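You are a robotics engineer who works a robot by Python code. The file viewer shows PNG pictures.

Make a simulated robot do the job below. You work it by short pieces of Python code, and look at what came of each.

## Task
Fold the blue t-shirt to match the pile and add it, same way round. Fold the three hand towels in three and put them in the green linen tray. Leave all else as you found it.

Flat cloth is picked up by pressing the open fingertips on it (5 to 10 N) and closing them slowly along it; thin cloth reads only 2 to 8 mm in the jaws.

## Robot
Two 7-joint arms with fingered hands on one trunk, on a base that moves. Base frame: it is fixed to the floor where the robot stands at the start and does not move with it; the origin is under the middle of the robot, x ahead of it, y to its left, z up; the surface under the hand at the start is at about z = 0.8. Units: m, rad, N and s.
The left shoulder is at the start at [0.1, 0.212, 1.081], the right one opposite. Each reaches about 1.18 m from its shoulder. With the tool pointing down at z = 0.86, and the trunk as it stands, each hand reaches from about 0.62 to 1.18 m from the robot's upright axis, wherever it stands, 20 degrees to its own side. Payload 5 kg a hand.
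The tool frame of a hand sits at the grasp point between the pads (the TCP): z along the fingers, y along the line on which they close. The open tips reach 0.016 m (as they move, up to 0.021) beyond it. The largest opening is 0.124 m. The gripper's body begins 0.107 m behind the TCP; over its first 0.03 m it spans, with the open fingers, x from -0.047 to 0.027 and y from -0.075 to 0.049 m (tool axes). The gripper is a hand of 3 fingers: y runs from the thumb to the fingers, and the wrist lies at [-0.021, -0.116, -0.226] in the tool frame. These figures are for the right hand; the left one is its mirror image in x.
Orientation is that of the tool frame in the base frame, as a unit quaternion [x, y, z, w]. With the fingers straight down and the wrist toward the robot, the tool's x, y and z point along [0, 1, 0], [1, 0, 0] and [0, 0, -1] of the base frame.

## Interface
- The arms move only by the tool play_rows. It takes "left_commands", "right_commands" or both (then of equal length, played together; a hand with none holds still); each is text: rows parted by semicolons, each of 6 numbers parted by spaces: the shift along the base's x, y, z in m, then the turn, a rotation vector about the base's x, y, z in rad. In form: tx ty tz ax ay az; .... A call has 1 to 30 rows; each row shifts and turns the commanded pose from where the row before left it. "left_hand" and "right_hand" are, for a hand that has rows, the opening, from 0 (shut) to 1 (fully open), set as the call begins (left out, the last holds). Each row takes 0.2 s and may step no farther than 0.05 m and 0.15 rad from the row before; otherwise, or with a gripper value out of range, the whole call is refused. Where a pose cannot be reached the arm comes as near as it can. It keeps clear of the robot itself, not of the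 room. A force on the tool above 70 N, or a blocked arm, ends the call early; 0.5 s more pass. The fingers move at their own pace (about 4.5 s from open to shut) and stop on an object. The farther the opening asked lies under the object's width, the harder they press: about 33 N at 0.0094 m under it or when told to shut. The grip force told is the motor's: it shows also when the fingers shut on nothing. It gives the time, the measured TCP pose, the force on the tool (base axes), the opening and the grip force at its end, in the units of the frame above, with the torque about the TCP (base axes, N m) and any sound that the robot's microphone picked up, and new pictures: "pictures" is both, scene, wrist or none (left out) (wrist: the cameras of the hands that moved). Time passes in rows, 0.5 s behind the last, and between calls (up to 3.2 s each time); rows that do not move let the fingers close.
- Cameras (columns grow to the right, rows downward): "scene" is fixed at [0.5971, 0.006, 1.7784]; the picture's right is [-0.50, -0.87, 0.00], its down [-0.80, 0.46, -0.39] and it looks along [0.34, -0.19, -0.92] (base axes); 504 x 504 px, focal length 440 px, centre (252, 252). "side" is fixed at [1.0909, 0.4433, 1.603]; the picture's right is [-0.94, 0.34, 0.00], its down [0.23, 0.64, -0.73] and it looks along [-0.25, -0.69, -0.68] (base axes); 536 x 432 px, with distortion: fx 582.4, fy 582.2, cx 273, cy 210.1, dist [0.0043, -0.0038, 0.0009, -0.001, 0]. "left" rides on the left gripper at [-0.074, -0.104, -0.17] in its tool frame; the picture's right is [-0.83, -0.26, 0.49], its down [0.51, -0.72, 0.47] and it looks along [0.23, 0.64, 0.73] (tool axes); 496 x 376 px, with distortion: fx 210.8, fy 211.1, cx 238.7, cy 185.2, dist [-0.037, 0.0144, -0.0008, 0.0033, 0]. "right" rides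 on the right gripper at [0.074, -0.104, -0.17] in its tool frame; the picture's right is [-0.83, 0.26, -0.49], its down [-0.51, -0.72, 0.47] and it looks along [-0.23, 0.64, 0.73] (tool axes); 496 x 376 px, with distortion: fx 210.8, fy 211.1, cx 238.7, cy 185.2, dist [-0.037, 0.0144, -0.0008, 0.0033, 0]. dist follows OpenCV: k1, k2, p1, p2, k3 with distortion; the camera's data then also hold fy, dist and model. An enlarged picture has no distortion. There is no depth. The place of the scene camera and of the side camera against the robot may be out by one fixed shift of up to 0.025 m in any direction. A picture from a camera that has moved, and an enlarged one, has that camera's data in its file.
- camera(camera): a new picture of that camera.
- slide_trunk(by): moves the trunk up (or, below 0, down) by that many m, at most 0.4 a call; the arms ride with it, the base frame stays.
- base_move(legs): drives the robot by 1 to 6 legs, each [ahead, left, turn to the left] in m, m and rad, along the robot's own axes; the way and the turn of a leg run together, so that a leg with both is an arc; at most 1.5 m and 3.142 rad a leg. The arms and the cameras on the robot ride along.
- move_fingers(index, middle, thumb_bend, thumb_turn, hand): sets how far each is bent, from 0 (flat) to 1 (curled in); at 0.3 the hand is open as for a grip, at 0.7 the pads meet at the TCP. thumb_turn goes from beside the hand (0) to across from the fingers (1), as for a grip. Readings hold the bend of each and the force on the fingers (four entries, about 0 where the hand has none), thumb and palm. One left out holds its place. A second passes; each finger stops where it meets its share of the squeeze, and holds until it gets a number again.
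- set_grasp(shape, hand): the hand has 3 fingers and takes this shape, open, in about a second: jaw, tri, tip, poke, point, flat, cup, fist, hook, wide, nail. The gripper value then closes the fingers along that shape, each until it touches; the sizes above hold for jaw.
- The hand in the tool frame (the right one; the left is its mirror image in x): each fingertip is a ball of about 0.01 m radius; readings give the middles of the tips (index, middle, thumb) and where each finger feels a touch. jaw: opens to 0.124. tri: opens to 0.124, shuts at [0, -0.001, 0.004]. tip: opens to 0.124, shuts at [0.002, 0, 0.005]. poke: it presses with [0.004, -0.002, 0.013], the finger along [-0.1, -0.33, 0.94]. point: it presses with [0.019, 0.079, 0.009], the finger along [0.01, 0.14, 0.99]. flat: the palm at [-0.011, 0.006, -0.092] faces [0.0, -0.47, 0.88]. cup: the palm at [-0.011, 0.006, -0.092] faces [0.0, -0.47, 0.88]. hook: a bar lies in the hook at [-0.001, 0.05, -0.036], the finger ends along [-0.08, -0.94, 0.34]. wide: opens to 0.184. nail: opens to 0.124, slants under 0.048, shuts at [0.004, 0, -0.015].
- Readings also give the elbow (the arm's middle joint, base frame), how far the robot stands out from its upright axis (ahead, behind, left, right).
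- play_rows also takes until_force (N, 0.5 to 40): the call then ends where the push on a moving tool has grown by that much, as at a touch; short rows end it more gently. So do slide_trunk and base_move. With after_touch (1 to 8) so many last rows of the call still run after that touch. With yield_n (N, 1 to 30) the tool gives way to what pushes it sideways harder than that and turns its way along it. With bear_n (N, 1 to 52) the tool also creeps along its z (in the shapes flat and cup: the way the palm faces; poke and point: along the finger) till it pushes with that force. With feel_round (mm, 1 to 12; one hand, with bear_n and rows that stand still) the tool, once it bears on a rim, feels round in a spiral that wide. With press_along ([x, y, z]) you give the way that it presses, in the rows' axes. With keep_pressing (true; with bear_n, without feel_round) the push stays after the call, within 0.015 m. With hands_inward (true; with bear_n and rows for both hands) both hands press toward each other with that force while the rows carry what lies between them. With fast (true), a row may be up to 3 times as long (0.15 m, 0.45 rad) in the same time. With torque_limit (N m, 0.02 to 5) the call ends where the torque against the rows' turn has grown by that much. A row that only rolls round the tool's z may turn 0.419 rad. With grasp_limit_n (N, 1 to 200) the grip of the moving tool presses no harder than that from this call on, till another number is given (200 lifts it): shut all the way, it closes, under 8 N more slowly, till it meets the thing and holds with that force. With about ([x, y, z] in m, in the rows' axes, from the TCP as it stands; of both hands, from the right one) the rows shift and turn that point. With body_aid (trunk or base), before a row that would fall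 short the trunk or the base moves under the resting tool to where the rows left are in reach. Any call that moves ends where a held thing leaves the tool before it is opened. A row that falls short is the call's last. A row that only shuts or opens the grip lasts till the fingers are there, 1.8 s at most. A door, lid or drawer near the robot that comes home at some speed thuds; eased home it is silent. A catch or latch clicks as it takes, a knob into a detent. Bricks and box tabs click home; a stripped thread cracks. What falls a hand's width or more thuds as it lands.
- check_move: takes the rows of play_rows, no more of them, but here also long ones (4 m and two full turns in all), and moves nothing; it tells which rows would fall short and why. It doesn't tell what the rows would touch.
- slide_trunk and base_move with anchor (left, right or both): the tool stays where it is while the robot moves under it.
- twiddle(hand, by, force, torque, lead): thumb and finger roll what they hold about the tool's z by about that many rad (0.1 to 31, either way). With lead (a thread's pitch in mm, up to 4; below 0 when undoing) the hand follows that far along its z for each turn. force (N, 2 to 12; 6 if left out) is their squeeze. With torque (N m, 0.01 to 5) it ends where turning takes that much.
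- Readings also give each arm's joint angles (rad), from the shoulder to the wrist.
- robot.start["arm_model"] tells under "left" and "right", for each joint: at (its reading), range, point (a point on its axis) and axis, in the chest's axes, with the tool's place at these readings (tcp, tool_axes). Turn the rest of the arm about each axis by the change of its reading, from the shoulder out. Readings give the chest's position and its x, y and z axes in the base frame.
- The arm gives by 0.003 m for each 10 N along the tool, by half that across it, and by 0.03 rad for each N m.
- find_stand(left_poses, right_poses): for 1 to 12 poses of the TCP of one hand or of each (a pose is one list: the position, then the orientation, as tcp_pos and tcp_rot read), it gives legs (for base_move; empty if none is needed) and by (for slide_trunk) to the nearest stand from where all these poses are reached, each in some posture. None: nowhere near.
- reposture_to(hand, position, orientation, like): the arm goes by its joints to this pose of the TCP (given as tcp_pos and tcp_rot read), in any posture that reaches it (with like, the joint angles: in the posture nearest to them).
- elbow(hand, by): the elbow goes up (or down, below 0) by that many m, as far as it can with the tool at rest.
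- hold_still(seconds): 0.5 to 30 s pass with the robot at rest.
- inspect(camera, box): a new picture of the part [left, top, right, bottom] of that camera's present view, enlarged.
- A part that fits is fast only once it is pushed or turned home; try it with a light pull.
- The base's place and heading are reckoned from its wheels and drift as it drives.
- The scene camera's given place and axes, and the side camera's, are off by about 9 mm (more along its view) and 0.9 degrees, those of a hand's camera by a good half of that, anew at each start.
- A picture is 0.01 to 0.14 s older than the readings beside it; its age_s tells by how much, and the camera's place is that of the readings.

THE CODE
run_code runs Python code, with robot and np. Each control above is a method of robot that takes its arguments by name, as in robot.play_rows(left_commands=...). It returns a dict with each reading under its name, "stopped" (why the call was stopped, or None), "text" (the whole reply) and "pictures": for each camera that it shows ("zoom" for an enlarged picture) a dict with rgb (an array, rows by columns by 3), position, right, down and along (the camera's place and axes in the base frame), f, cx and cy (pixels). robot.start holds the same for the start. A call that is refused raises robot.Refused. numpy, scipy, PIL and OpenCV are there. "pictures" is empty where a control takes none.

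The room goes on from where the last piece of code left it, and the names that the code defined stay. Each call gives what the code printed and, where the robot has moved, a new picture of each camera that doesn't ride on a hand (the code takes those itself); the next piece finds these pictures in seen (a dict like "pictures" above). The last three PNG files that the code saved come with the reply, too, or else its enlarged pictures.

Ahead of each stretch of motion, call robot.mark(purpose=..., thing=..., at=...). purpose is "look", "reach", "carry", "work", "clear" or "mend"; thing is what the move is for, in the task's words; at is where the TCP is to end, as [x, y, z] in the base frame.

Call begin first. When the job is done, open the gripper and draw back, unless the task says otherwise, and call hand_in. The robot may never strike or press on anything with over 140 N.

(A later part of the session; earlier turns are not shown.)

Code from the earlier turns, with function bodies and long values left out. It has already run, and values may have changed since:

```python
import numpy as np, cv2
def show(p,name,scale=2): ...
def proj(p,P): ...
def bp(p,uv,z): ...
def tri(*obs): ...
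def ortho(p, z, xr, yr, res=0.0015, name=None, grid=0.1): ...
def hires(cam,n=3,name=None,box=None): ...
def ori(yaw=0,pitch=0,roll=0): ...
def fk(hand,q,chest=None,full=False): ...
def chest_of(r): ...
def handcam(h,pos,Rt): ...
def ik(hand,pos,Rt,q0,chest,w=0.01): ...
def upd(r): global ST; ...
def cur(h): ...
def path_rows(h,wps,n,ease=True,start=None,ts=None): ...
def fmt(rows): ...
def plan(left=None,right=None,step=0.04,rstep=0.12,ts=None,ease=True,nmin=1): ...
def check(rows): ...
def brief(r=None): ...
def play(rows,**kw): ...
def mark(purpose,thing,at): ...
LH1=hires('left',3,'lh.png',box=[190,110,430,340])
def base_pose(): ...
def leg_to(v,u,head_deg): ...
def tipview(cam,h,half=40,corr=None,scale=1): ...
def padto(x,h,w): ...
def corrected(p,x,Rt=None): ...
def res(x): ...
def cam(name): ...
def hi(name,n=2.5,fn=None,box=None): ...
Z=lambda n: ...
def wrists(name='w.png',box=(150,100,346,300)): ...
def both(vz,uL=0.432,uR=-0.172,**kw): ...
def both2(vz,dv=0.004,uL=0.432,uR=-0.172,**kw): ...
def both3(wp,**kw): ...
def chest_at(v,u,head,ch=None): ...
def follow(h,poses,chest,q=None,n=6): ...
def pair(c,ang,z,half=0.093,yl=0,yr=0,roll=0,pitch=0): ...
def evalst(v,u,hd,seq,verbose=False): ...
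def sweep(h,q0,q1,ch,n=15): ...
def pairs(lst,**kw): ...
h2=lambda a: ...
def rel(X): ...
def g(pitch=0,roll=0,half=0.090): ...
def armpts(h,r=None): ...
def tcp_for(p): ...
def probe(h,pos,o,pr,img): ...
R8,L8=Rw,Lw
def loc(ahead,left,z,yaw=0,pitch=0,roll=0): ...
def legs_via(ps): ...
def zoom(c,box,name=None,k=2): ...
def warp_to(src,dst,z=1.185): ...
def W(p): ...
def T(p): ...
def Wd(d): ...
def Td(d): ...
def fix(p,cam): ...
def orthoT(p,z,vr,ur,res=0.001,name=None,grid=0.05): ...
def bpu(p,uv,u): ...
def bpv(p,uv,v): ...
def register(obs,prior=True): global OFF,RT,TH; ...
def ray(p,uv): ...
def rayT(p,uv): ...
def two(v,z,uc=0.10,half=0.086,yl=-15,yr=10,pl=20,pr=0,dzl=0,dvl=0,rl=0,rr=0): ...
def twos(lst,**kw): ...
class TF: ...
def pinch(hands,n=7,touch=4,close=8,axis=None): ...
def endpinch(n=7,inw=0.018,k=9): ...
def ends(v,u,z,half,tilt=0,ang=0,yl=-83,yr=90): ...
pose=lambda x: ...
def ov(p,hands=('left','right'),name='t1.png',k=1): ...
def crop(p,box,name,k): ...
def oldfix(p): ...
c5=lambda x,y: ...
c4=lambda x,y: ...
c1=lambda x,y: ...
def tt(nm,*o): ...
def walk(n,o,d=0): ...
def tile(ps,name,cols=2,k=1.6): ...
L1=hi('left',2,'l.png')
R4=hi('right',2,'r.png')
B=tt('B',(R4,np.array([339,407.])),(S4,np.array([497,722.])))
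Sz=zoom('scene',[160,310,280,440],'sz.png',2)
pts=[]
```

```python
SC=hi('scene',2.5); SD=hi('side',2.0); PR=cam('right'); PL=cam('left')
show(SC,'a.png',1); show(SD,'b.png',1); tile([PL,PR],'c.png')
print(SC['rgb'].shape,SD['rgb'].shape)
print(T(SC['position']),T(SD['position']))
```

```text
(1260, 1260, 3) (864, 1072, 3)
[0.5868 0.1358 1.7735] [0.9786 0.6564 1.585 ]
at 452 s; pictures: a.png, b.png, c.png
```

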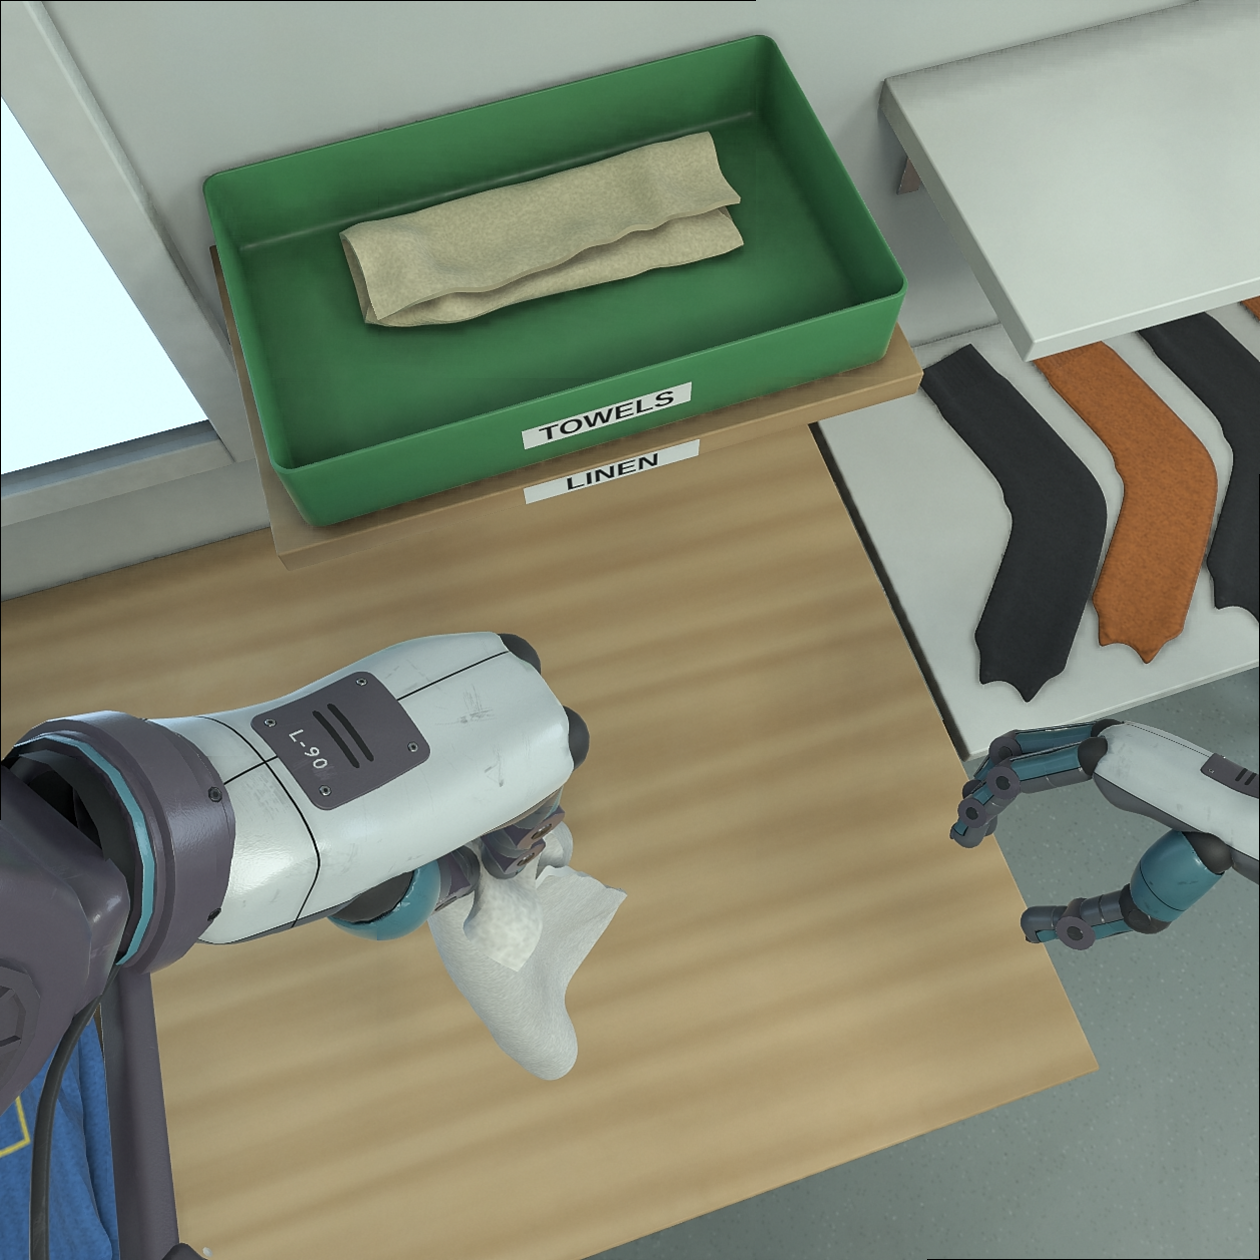

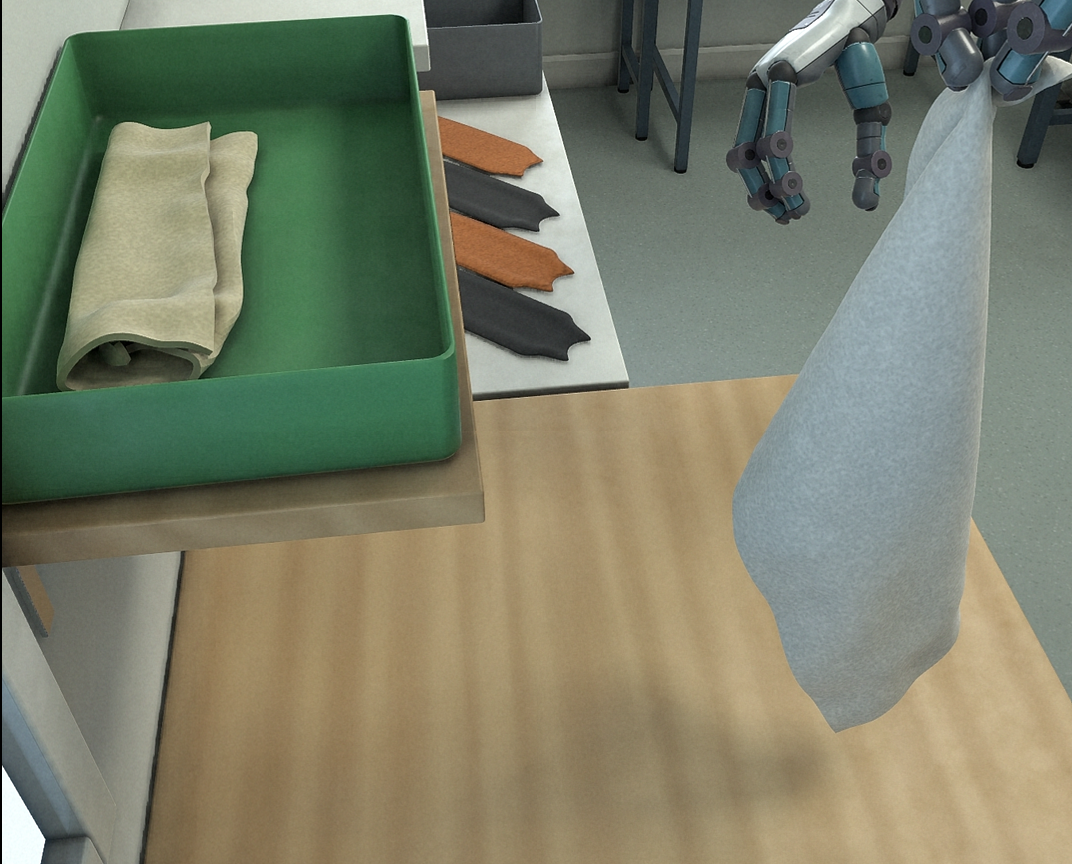

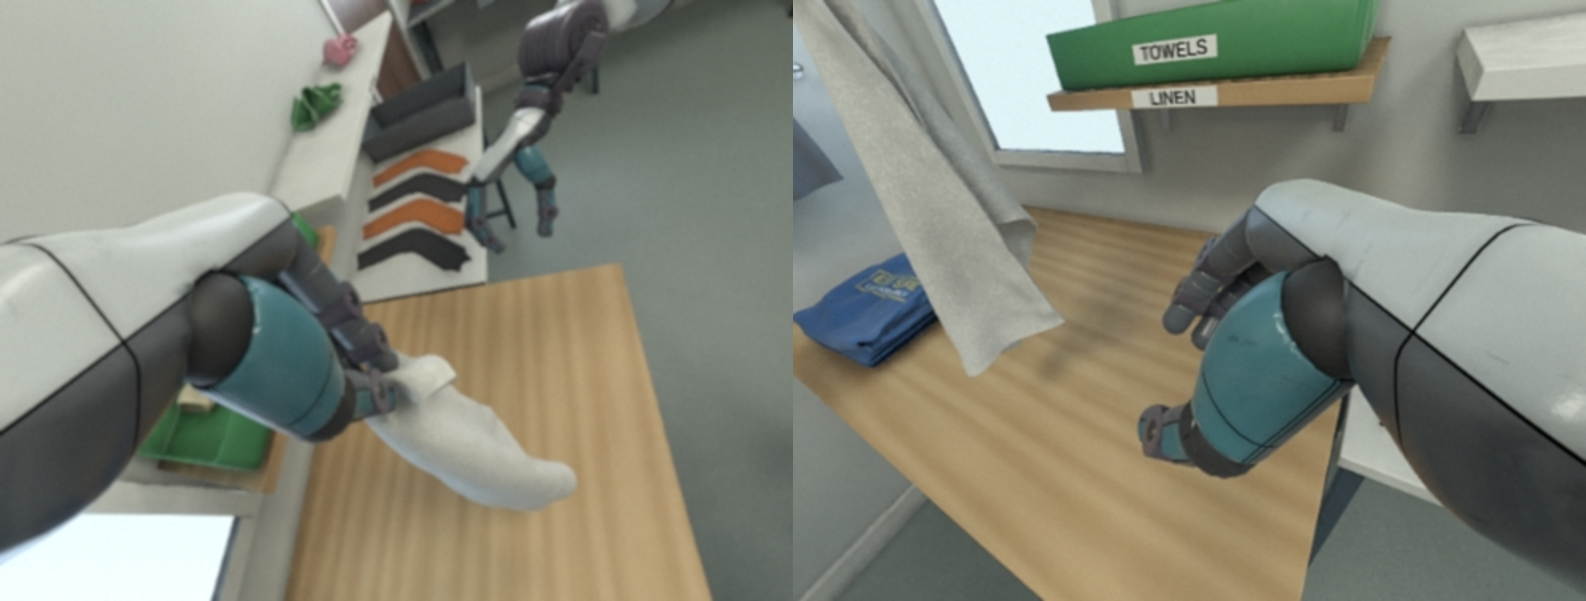

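```python
B=tt('B',(SC,(627,895)),(PR,((1064-794)/1.6,321/1.6)))
zr=zoom('right',(40,60,240,260),'a.png'); zs=zoom('scene',(160,300,280,440),'b.png')
g=np.array([0.697,0.132,0.985]); o=ori(37,0,60)
zt=Td(o.apply([0,0,1])); print(zt)
pre=g-zt*0.07
rows=plan(right=[(W(pre),o),(W(g),o)],step=0.03)
print(len(rows['right']),check(rows))
```

```text
B [0.7146 0.1042 0.9617] [0.0004, 0.0004]
[-0.5212  0.6916 -0.5   ]
16 every row is in reach
right fingertips at the last pose, as now bent (base frame): [[0.795, -0.045, 0.989], [0.8, -0.055, 0.969], [0.734, -0.075, 0.984]]
at 452 s; pictures: scene, side, a.png, b.png
```

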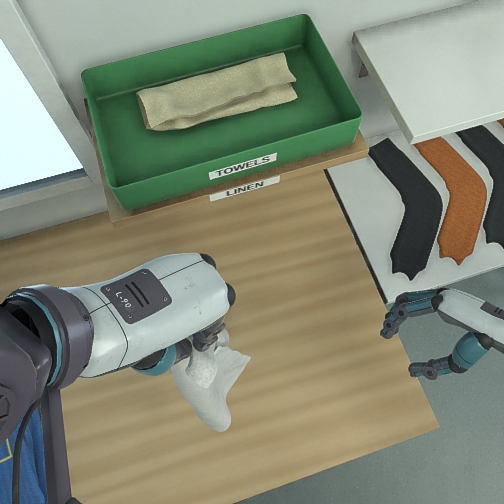

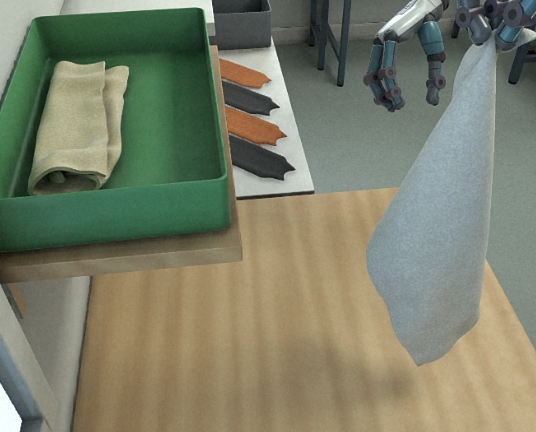

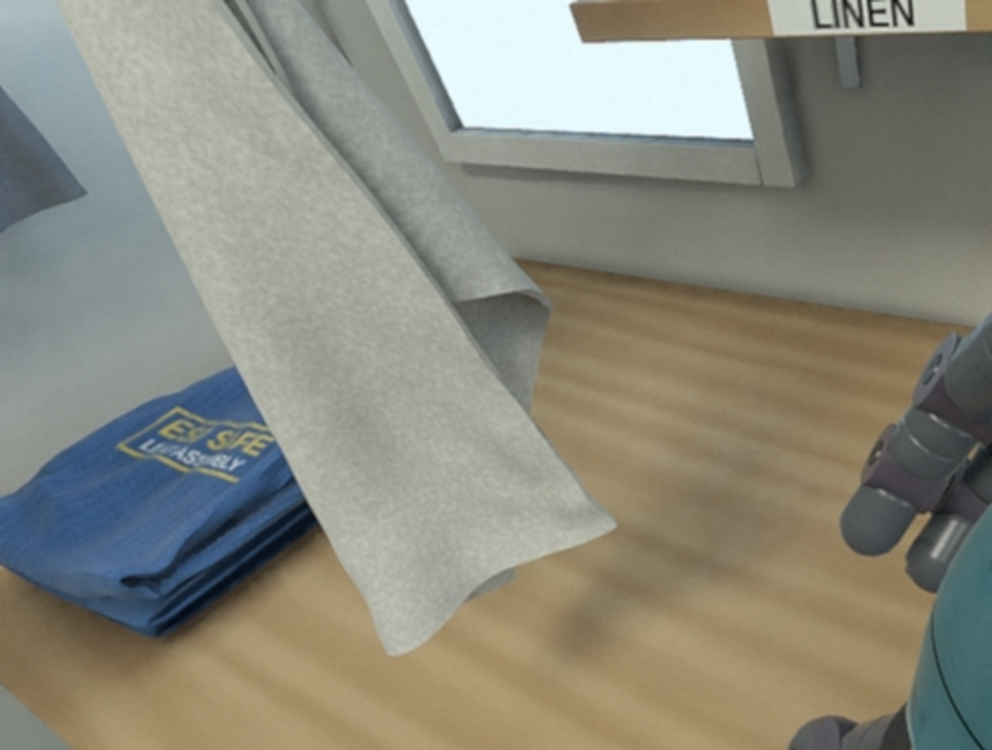

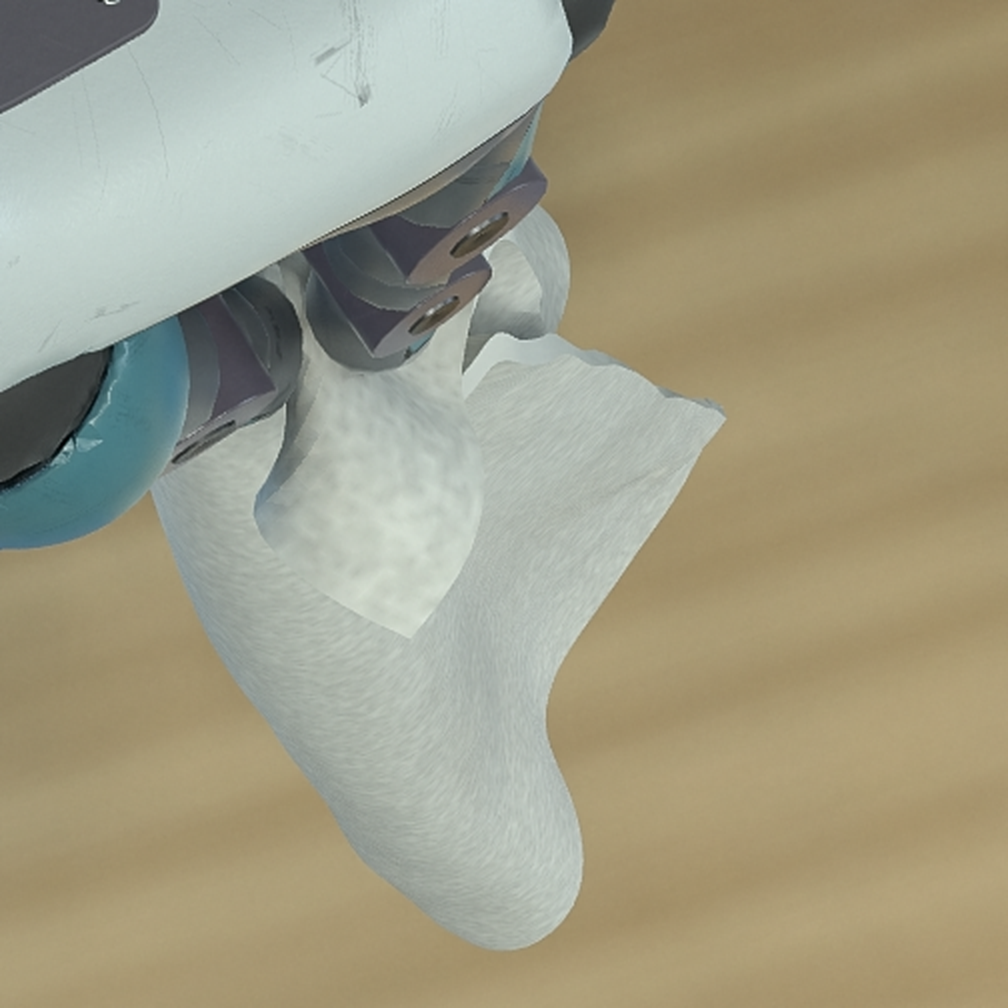

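```python
mark('reach','white hand towel',W(g))
rows=plan(right=[(W(pre),o)],step=0.035)
r=play(rows,right_hand=0.38); brief()
PR=cam('right'); SC=hi('scene',2.5)
ov(PR,('right',),'a.png',2); 
zs=zoom('scene',(160,280,340,460)); ov(zs,('right',),'b.png',2)
```

```text
t 454.2 stopped: None
  left T [0.6995 0.1704 1.345 ] yaw,roll,-pitch [-64.9   0.1  -0. ] F [-0.1, -0.1, -0.8] w 0.0 g 32.5 elbowT [0.4  0.54 1.34]
  right T [0.733  0.0836 1.0197] yaw,roll,-pitch [36.3 60.   0.5] F [-0.2, -0.2, 0.5] w 0.049 g 0.0 elbowT [ 0.38 -0.37  1.16]
at 455 s; pictures: scene, side, a.png, b.png
```

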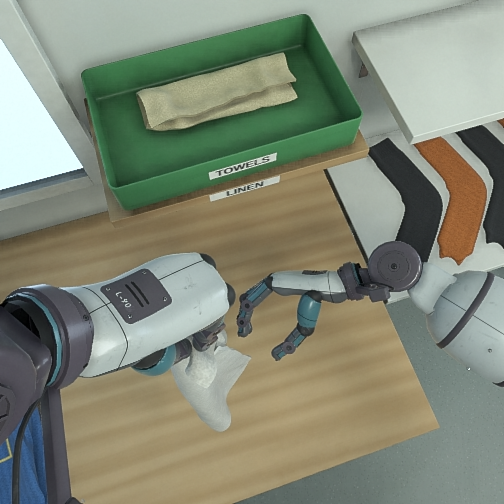

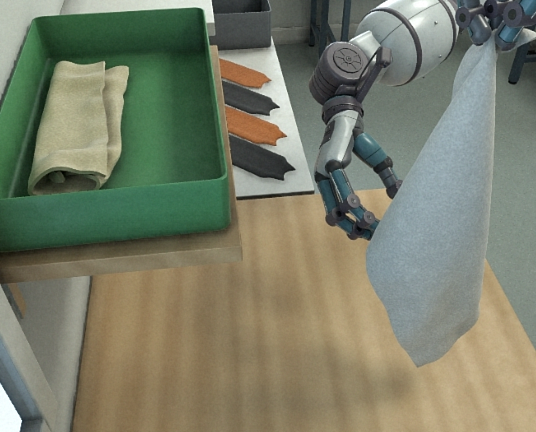

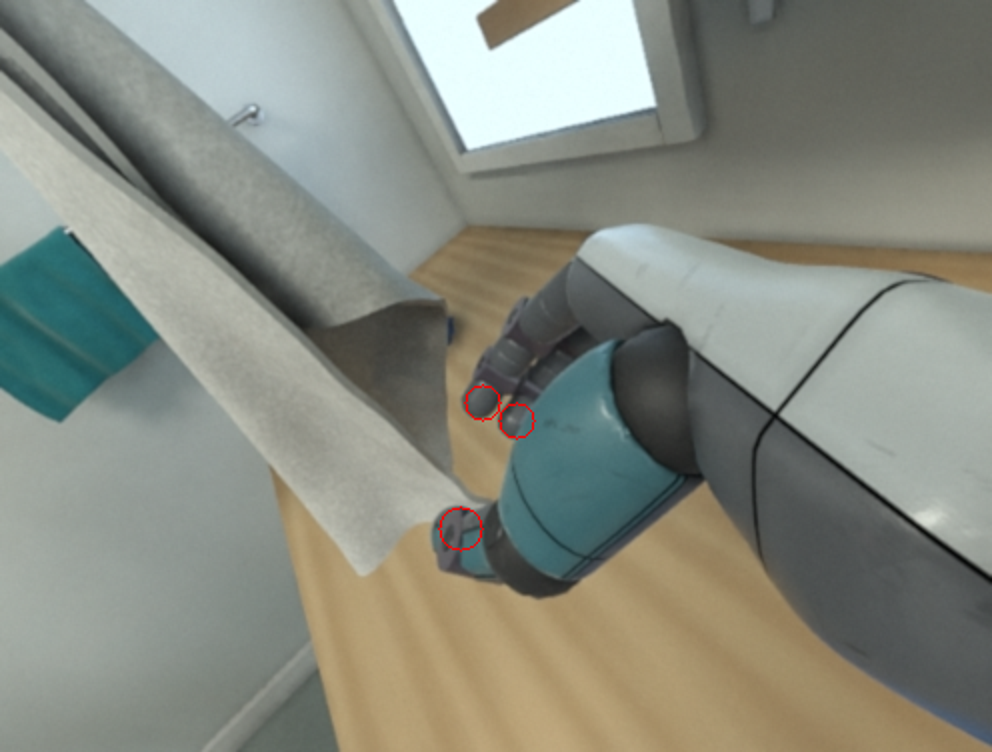

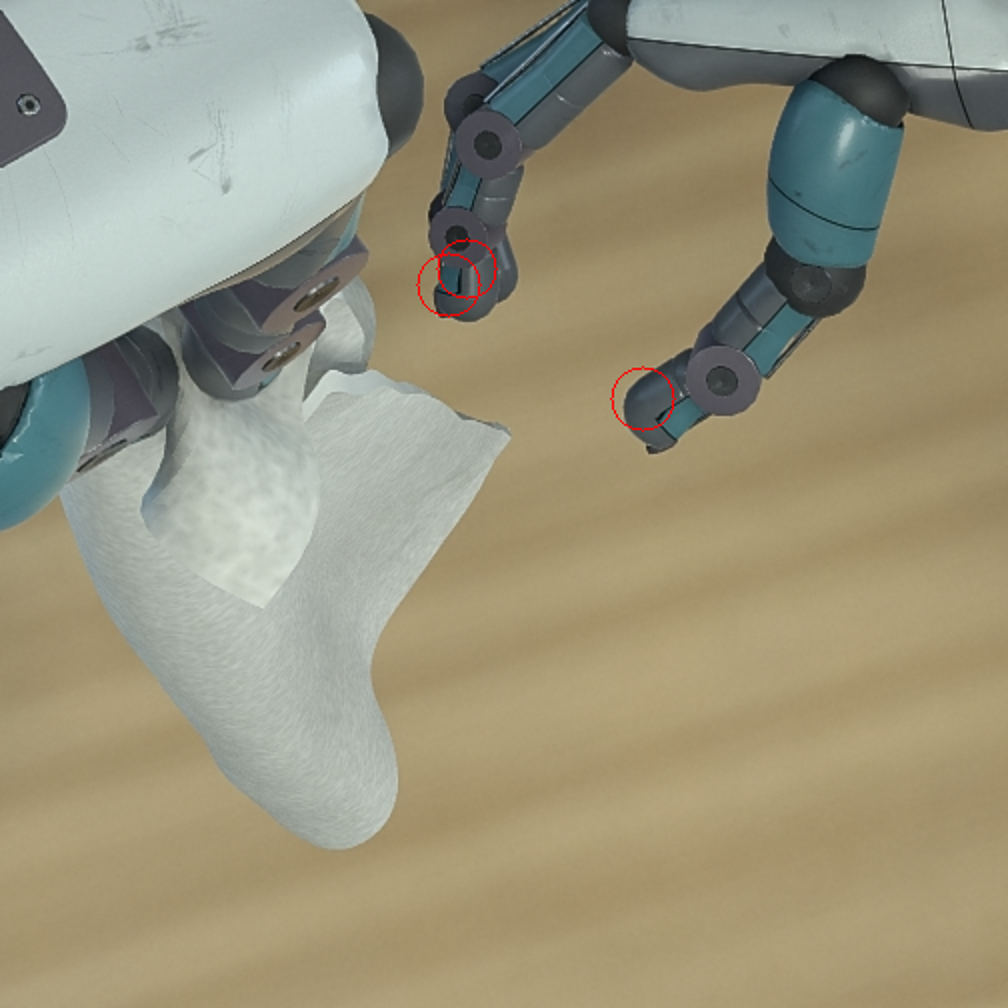

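```python
g=np.array([0.695,0.131,0.983])
r=play(plan(right=[(W(g),o)],step=0.025)); brief()
PR=cam('right'); ov(PR,('right',),'a.png',2); 
zs=zoom('scene',(160,280,340,460)); ov(zs,('right',),'b.png',2)
```

```text
t 456.0 stopped: None
  left T [0.7001 0.1706 1.3454] yaw,roll,-pitch [-64.9   0.    0. ] F [-0.6, 0.4, -0.8] w 0.0 g 32.6 elbowT [0.4  0.54 1.34]
  right T [0.6945 0.1309 0.9834] yaw,roll,-pitch [37.5 60.3 -0.3] F [0.2, -0.3, 0.7] w 0.049 g 0.1 elbowT [ 0.37 -0.37  1.14]
at 456 s; pictures: scene, side, a.png, b.png
```

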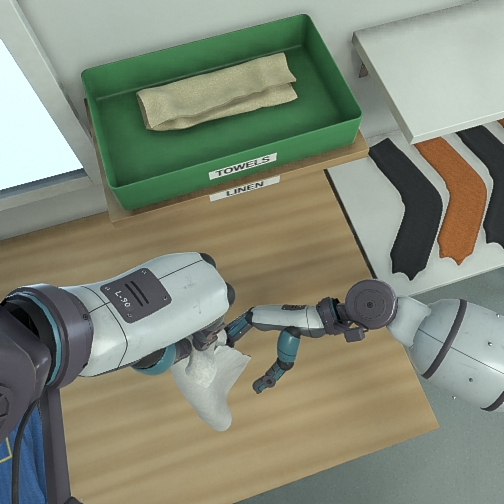

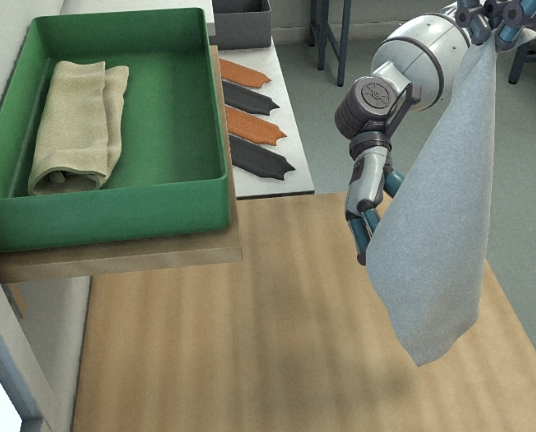

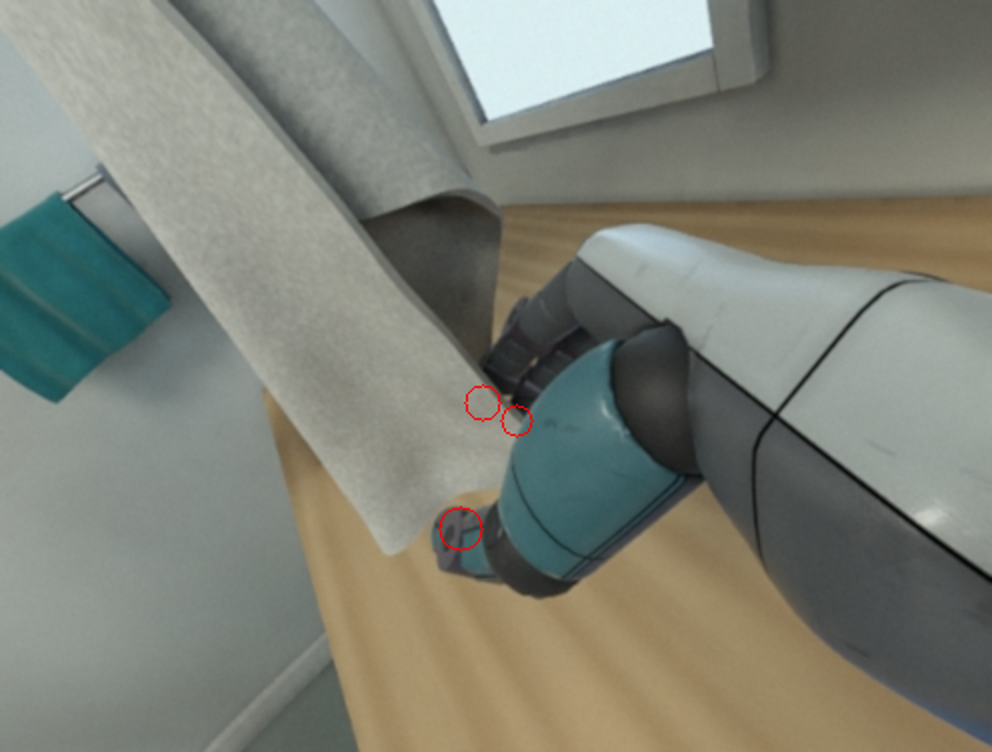

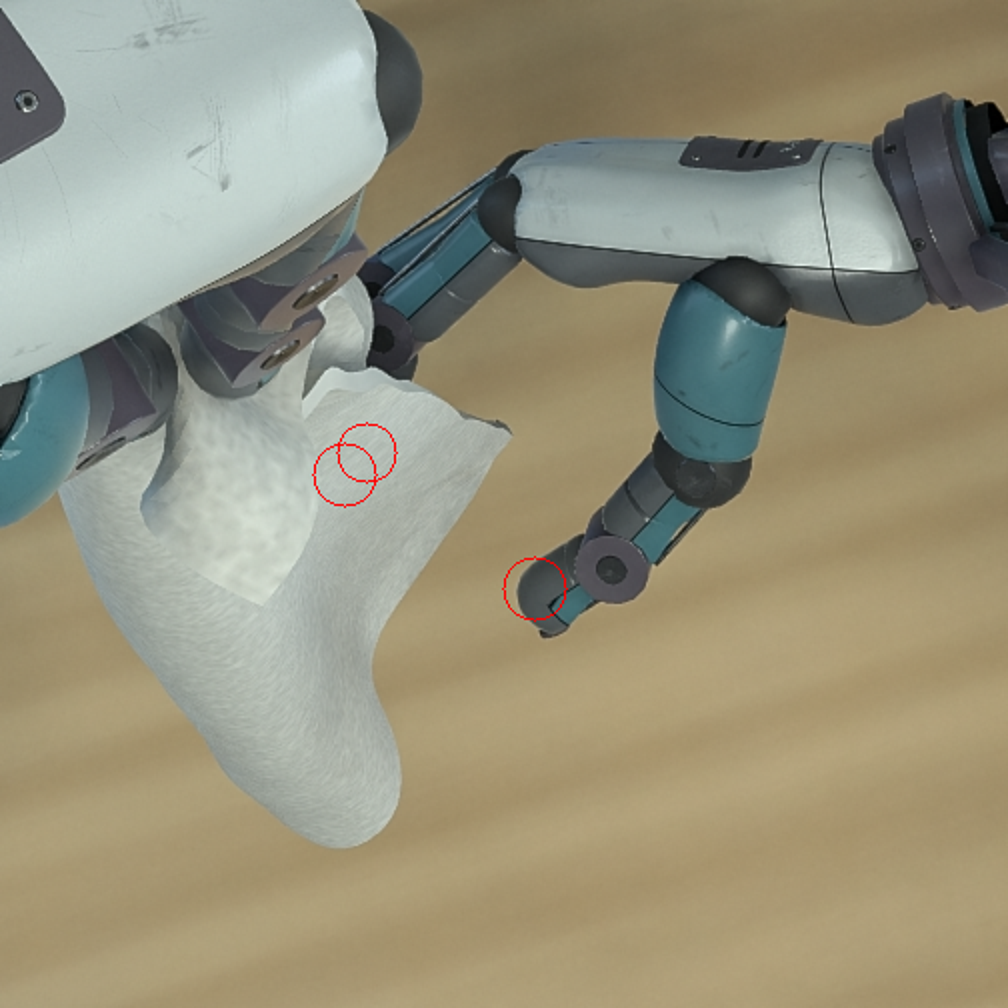

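```python
r=play({'right':Z(3)},right_hand=0); brief()
PR=cam('right'); ov(PR,('right',),'a.png',2); 
zs=zoom('scene',(160,280,340,460)); ov(zs,('right',),'b.png',2)
print(r['right_bend'],[ (k,r[k]) for k in r if k.startswith('right') and 'finger' in k])
```

```text
t 459.3 stopped: None
  left T [0.6998 0.1705 1.3452] yaw,roll,-pitch [-64.9   0.    0. ] F [-0.6, 0.1, -0.9] w 0.0 g 33.0 elbowT [0.4  0.54 1.34]
  right T [0.6944 0.131  0.9831] yaw,roll,-pitch [37.4 60.2 -0.2] F [-0.3, -0.1, 0.7] w 0.0 g 32.7 elbowT [ 0.37 -0.37  1.14]
[0.7, 0.72, 0.69, 1.0] [('right_finger forces', [0.0, 0.0, 0.0, 0.0, 0.0, 0.0]), ('right_fingertips', [[0.0087, 0.0033, 0.0046], [-0.0156, -0.0003, 0.0039], [0.0011, -0.0132, 0.0042]])]
at 460 s; pictures: scene, side, a.png, b.png
```

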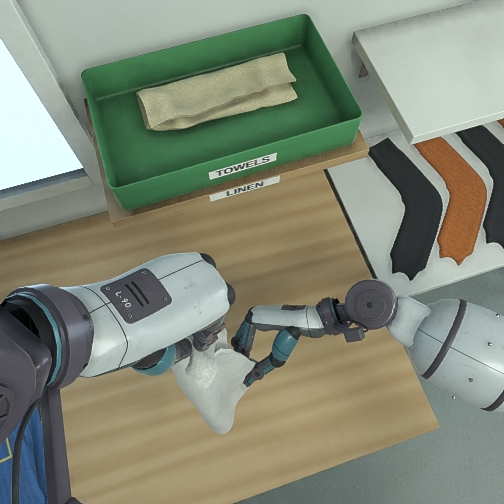

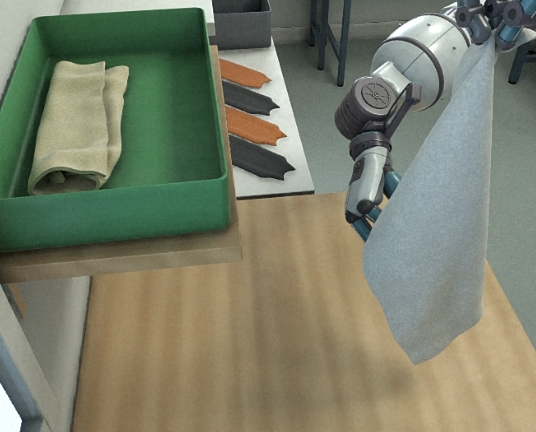

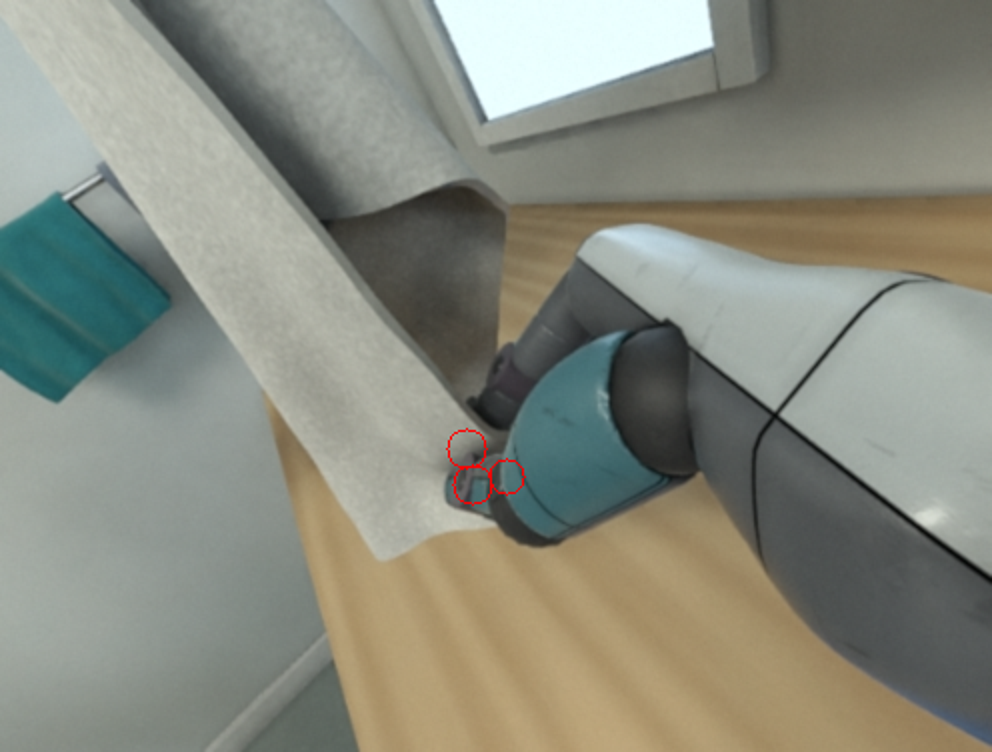

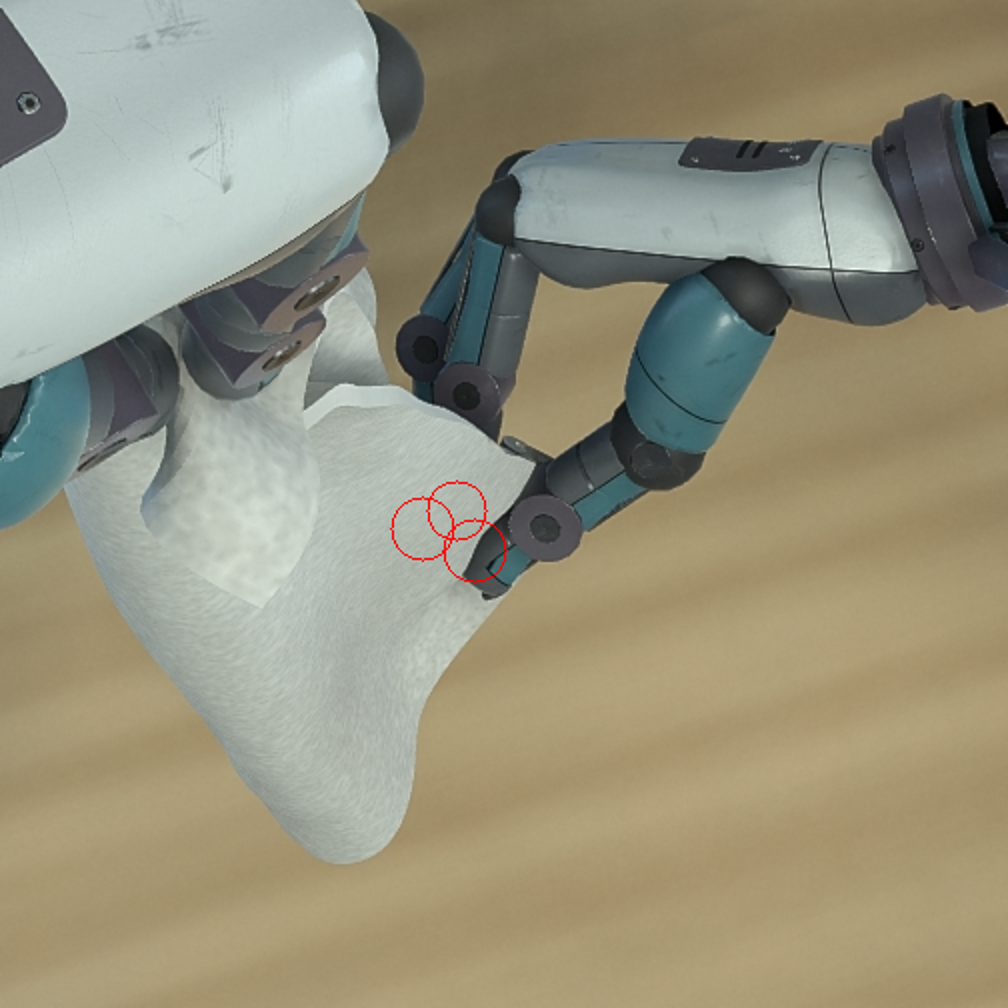

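```python
L=[(W([0.735,0.245,1.30]),ori(-80,0,0)),(W([0.80,0.30,1.20]),ori(-100,0,0))]
Rr=[(W([0.73,0.03,1.10]),ori(22,5,32)),(W([0.80,-0.04,1.20]),ori(5,15,5))]
rows=plan(left=L,right=Rr,step=0.03,ts=[0,1,2])
print(len(rows['left']),check(rows))
```

```text
14 every row is in reach
left fingertips at the last pose, as now bent (base frame): [[0.902, 0.07, 1.195], [0.924, 0.06, 1.196], [0.918, 0.082, 1.196]]
right fingertips at the last pose, as now bent (base frame): [[0.826, -0.25, 1.197], [0.818, -0.274, 1.195], [0.809, -0.254, 1.193]]
at 460 s; pictures: scene, side
```

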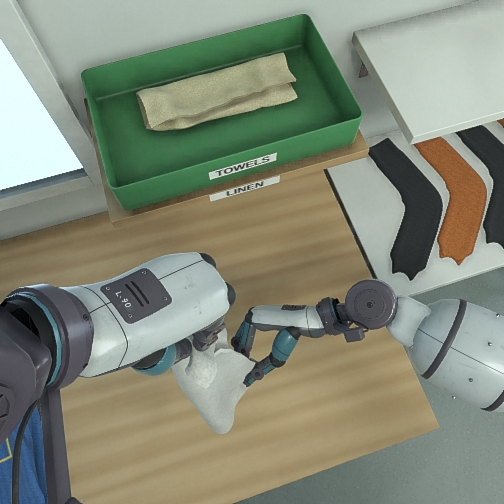

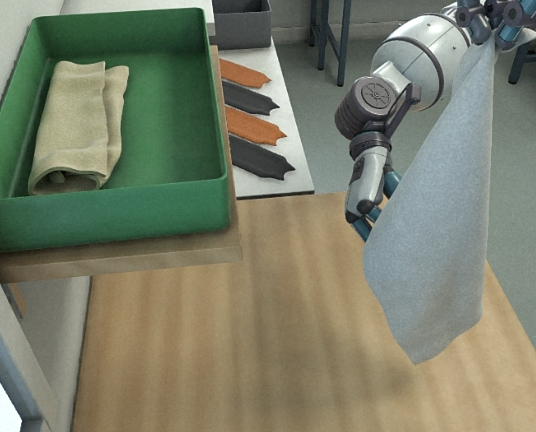

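```python
mark('work','white hand towel',W([0.80,-0.04,1.20]))
r=play(rows); brief()
PR=cam('right'); PL=cam('left'); tile([PL,PR],'c.png')
SC=hi('scene',2.0); SD=hi('side',2.0); show(SC,'a.png',1); show(SD,'b.png',1)
```

```text
t 462.8 stopped: None
  left T [0.7995 0.3003 1.2002] yaw,roll,-pitch [-100.    -0.1    0.2] F [-0.8, -1.0, -0.3] w 0.0 g 33.1 elbowT [0.43 0.49 1.29]
  right T [ 0.8007 -0.0401  1.2009] yaw,roll,-pitch [  4.6   5.  -15.1] F [0.0, 1.2, -0.2] w 0.0 g 33.2 elbowT [ 0.34 -0.42  1.44]
at 466 s; pictures: scene, side, c.png, a.png, b.png
```

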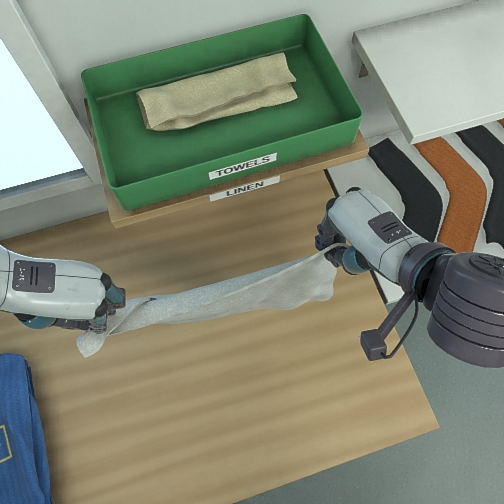

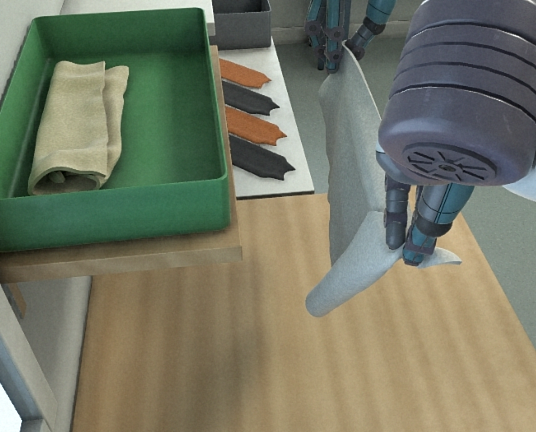

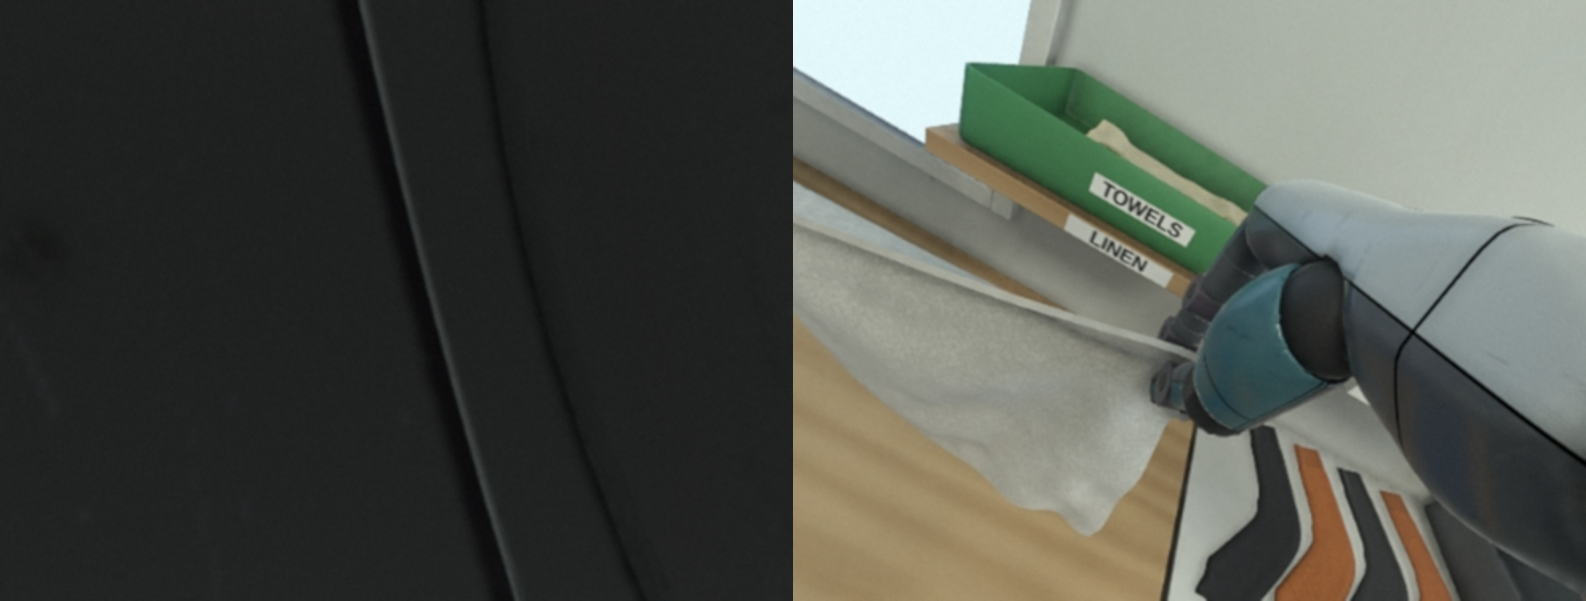

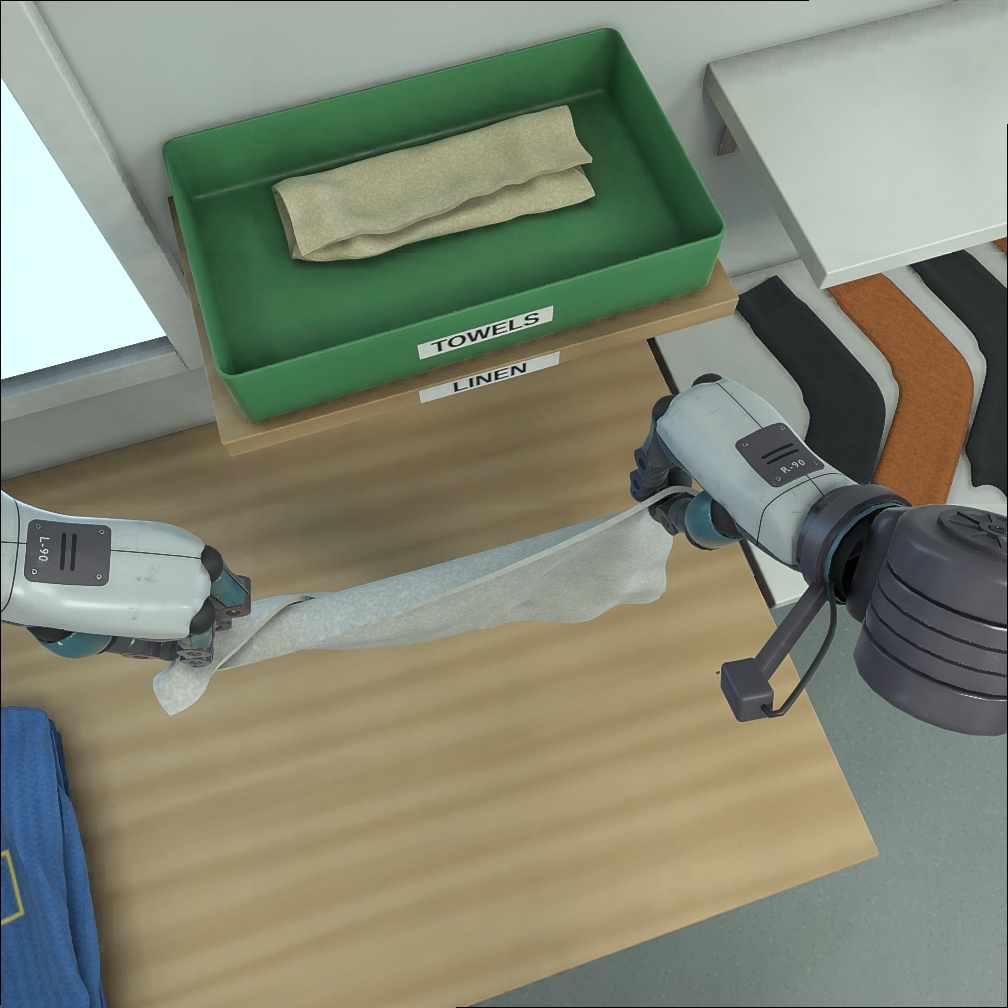

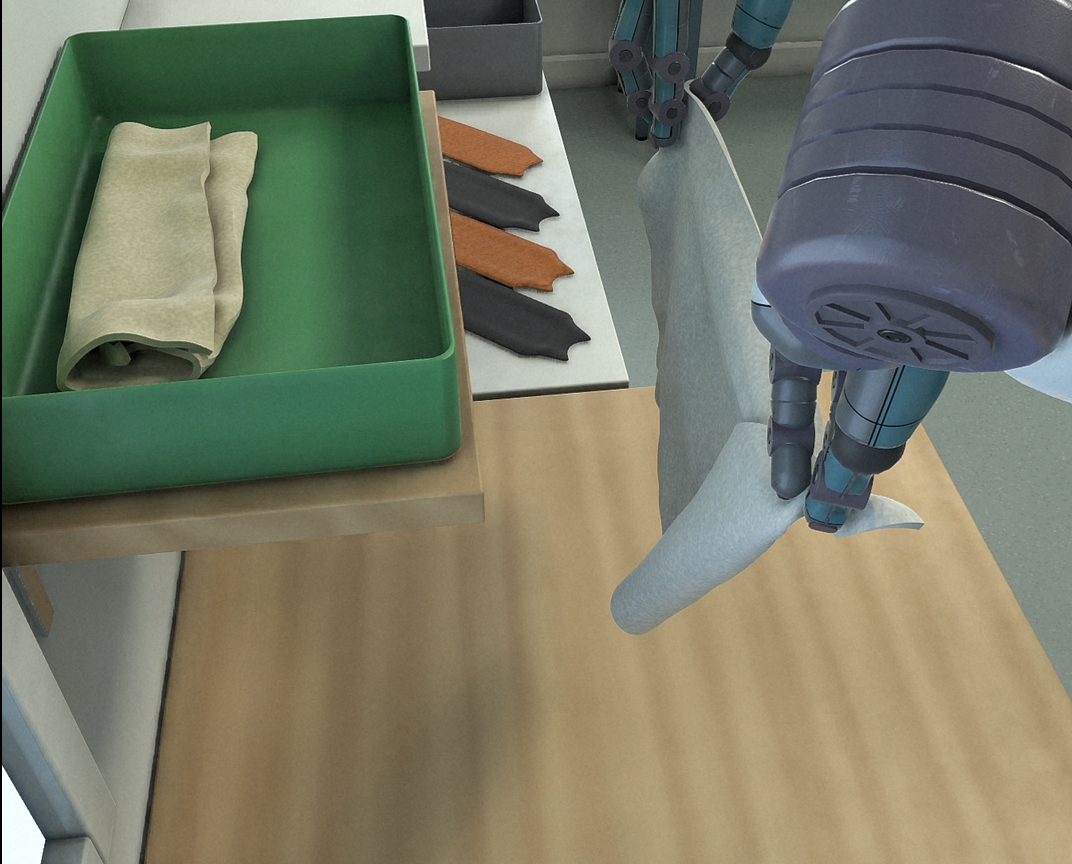

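```python
z1=zoom('scene',(65,260,195,390),'a.png'); z2=zoom('side',(290,150,470,330),'b.png'); z3=zoom('right',(0,90,270,360),'c.png')
```

```text
at 466 s; pictures: a.png, b.png, c.png
```

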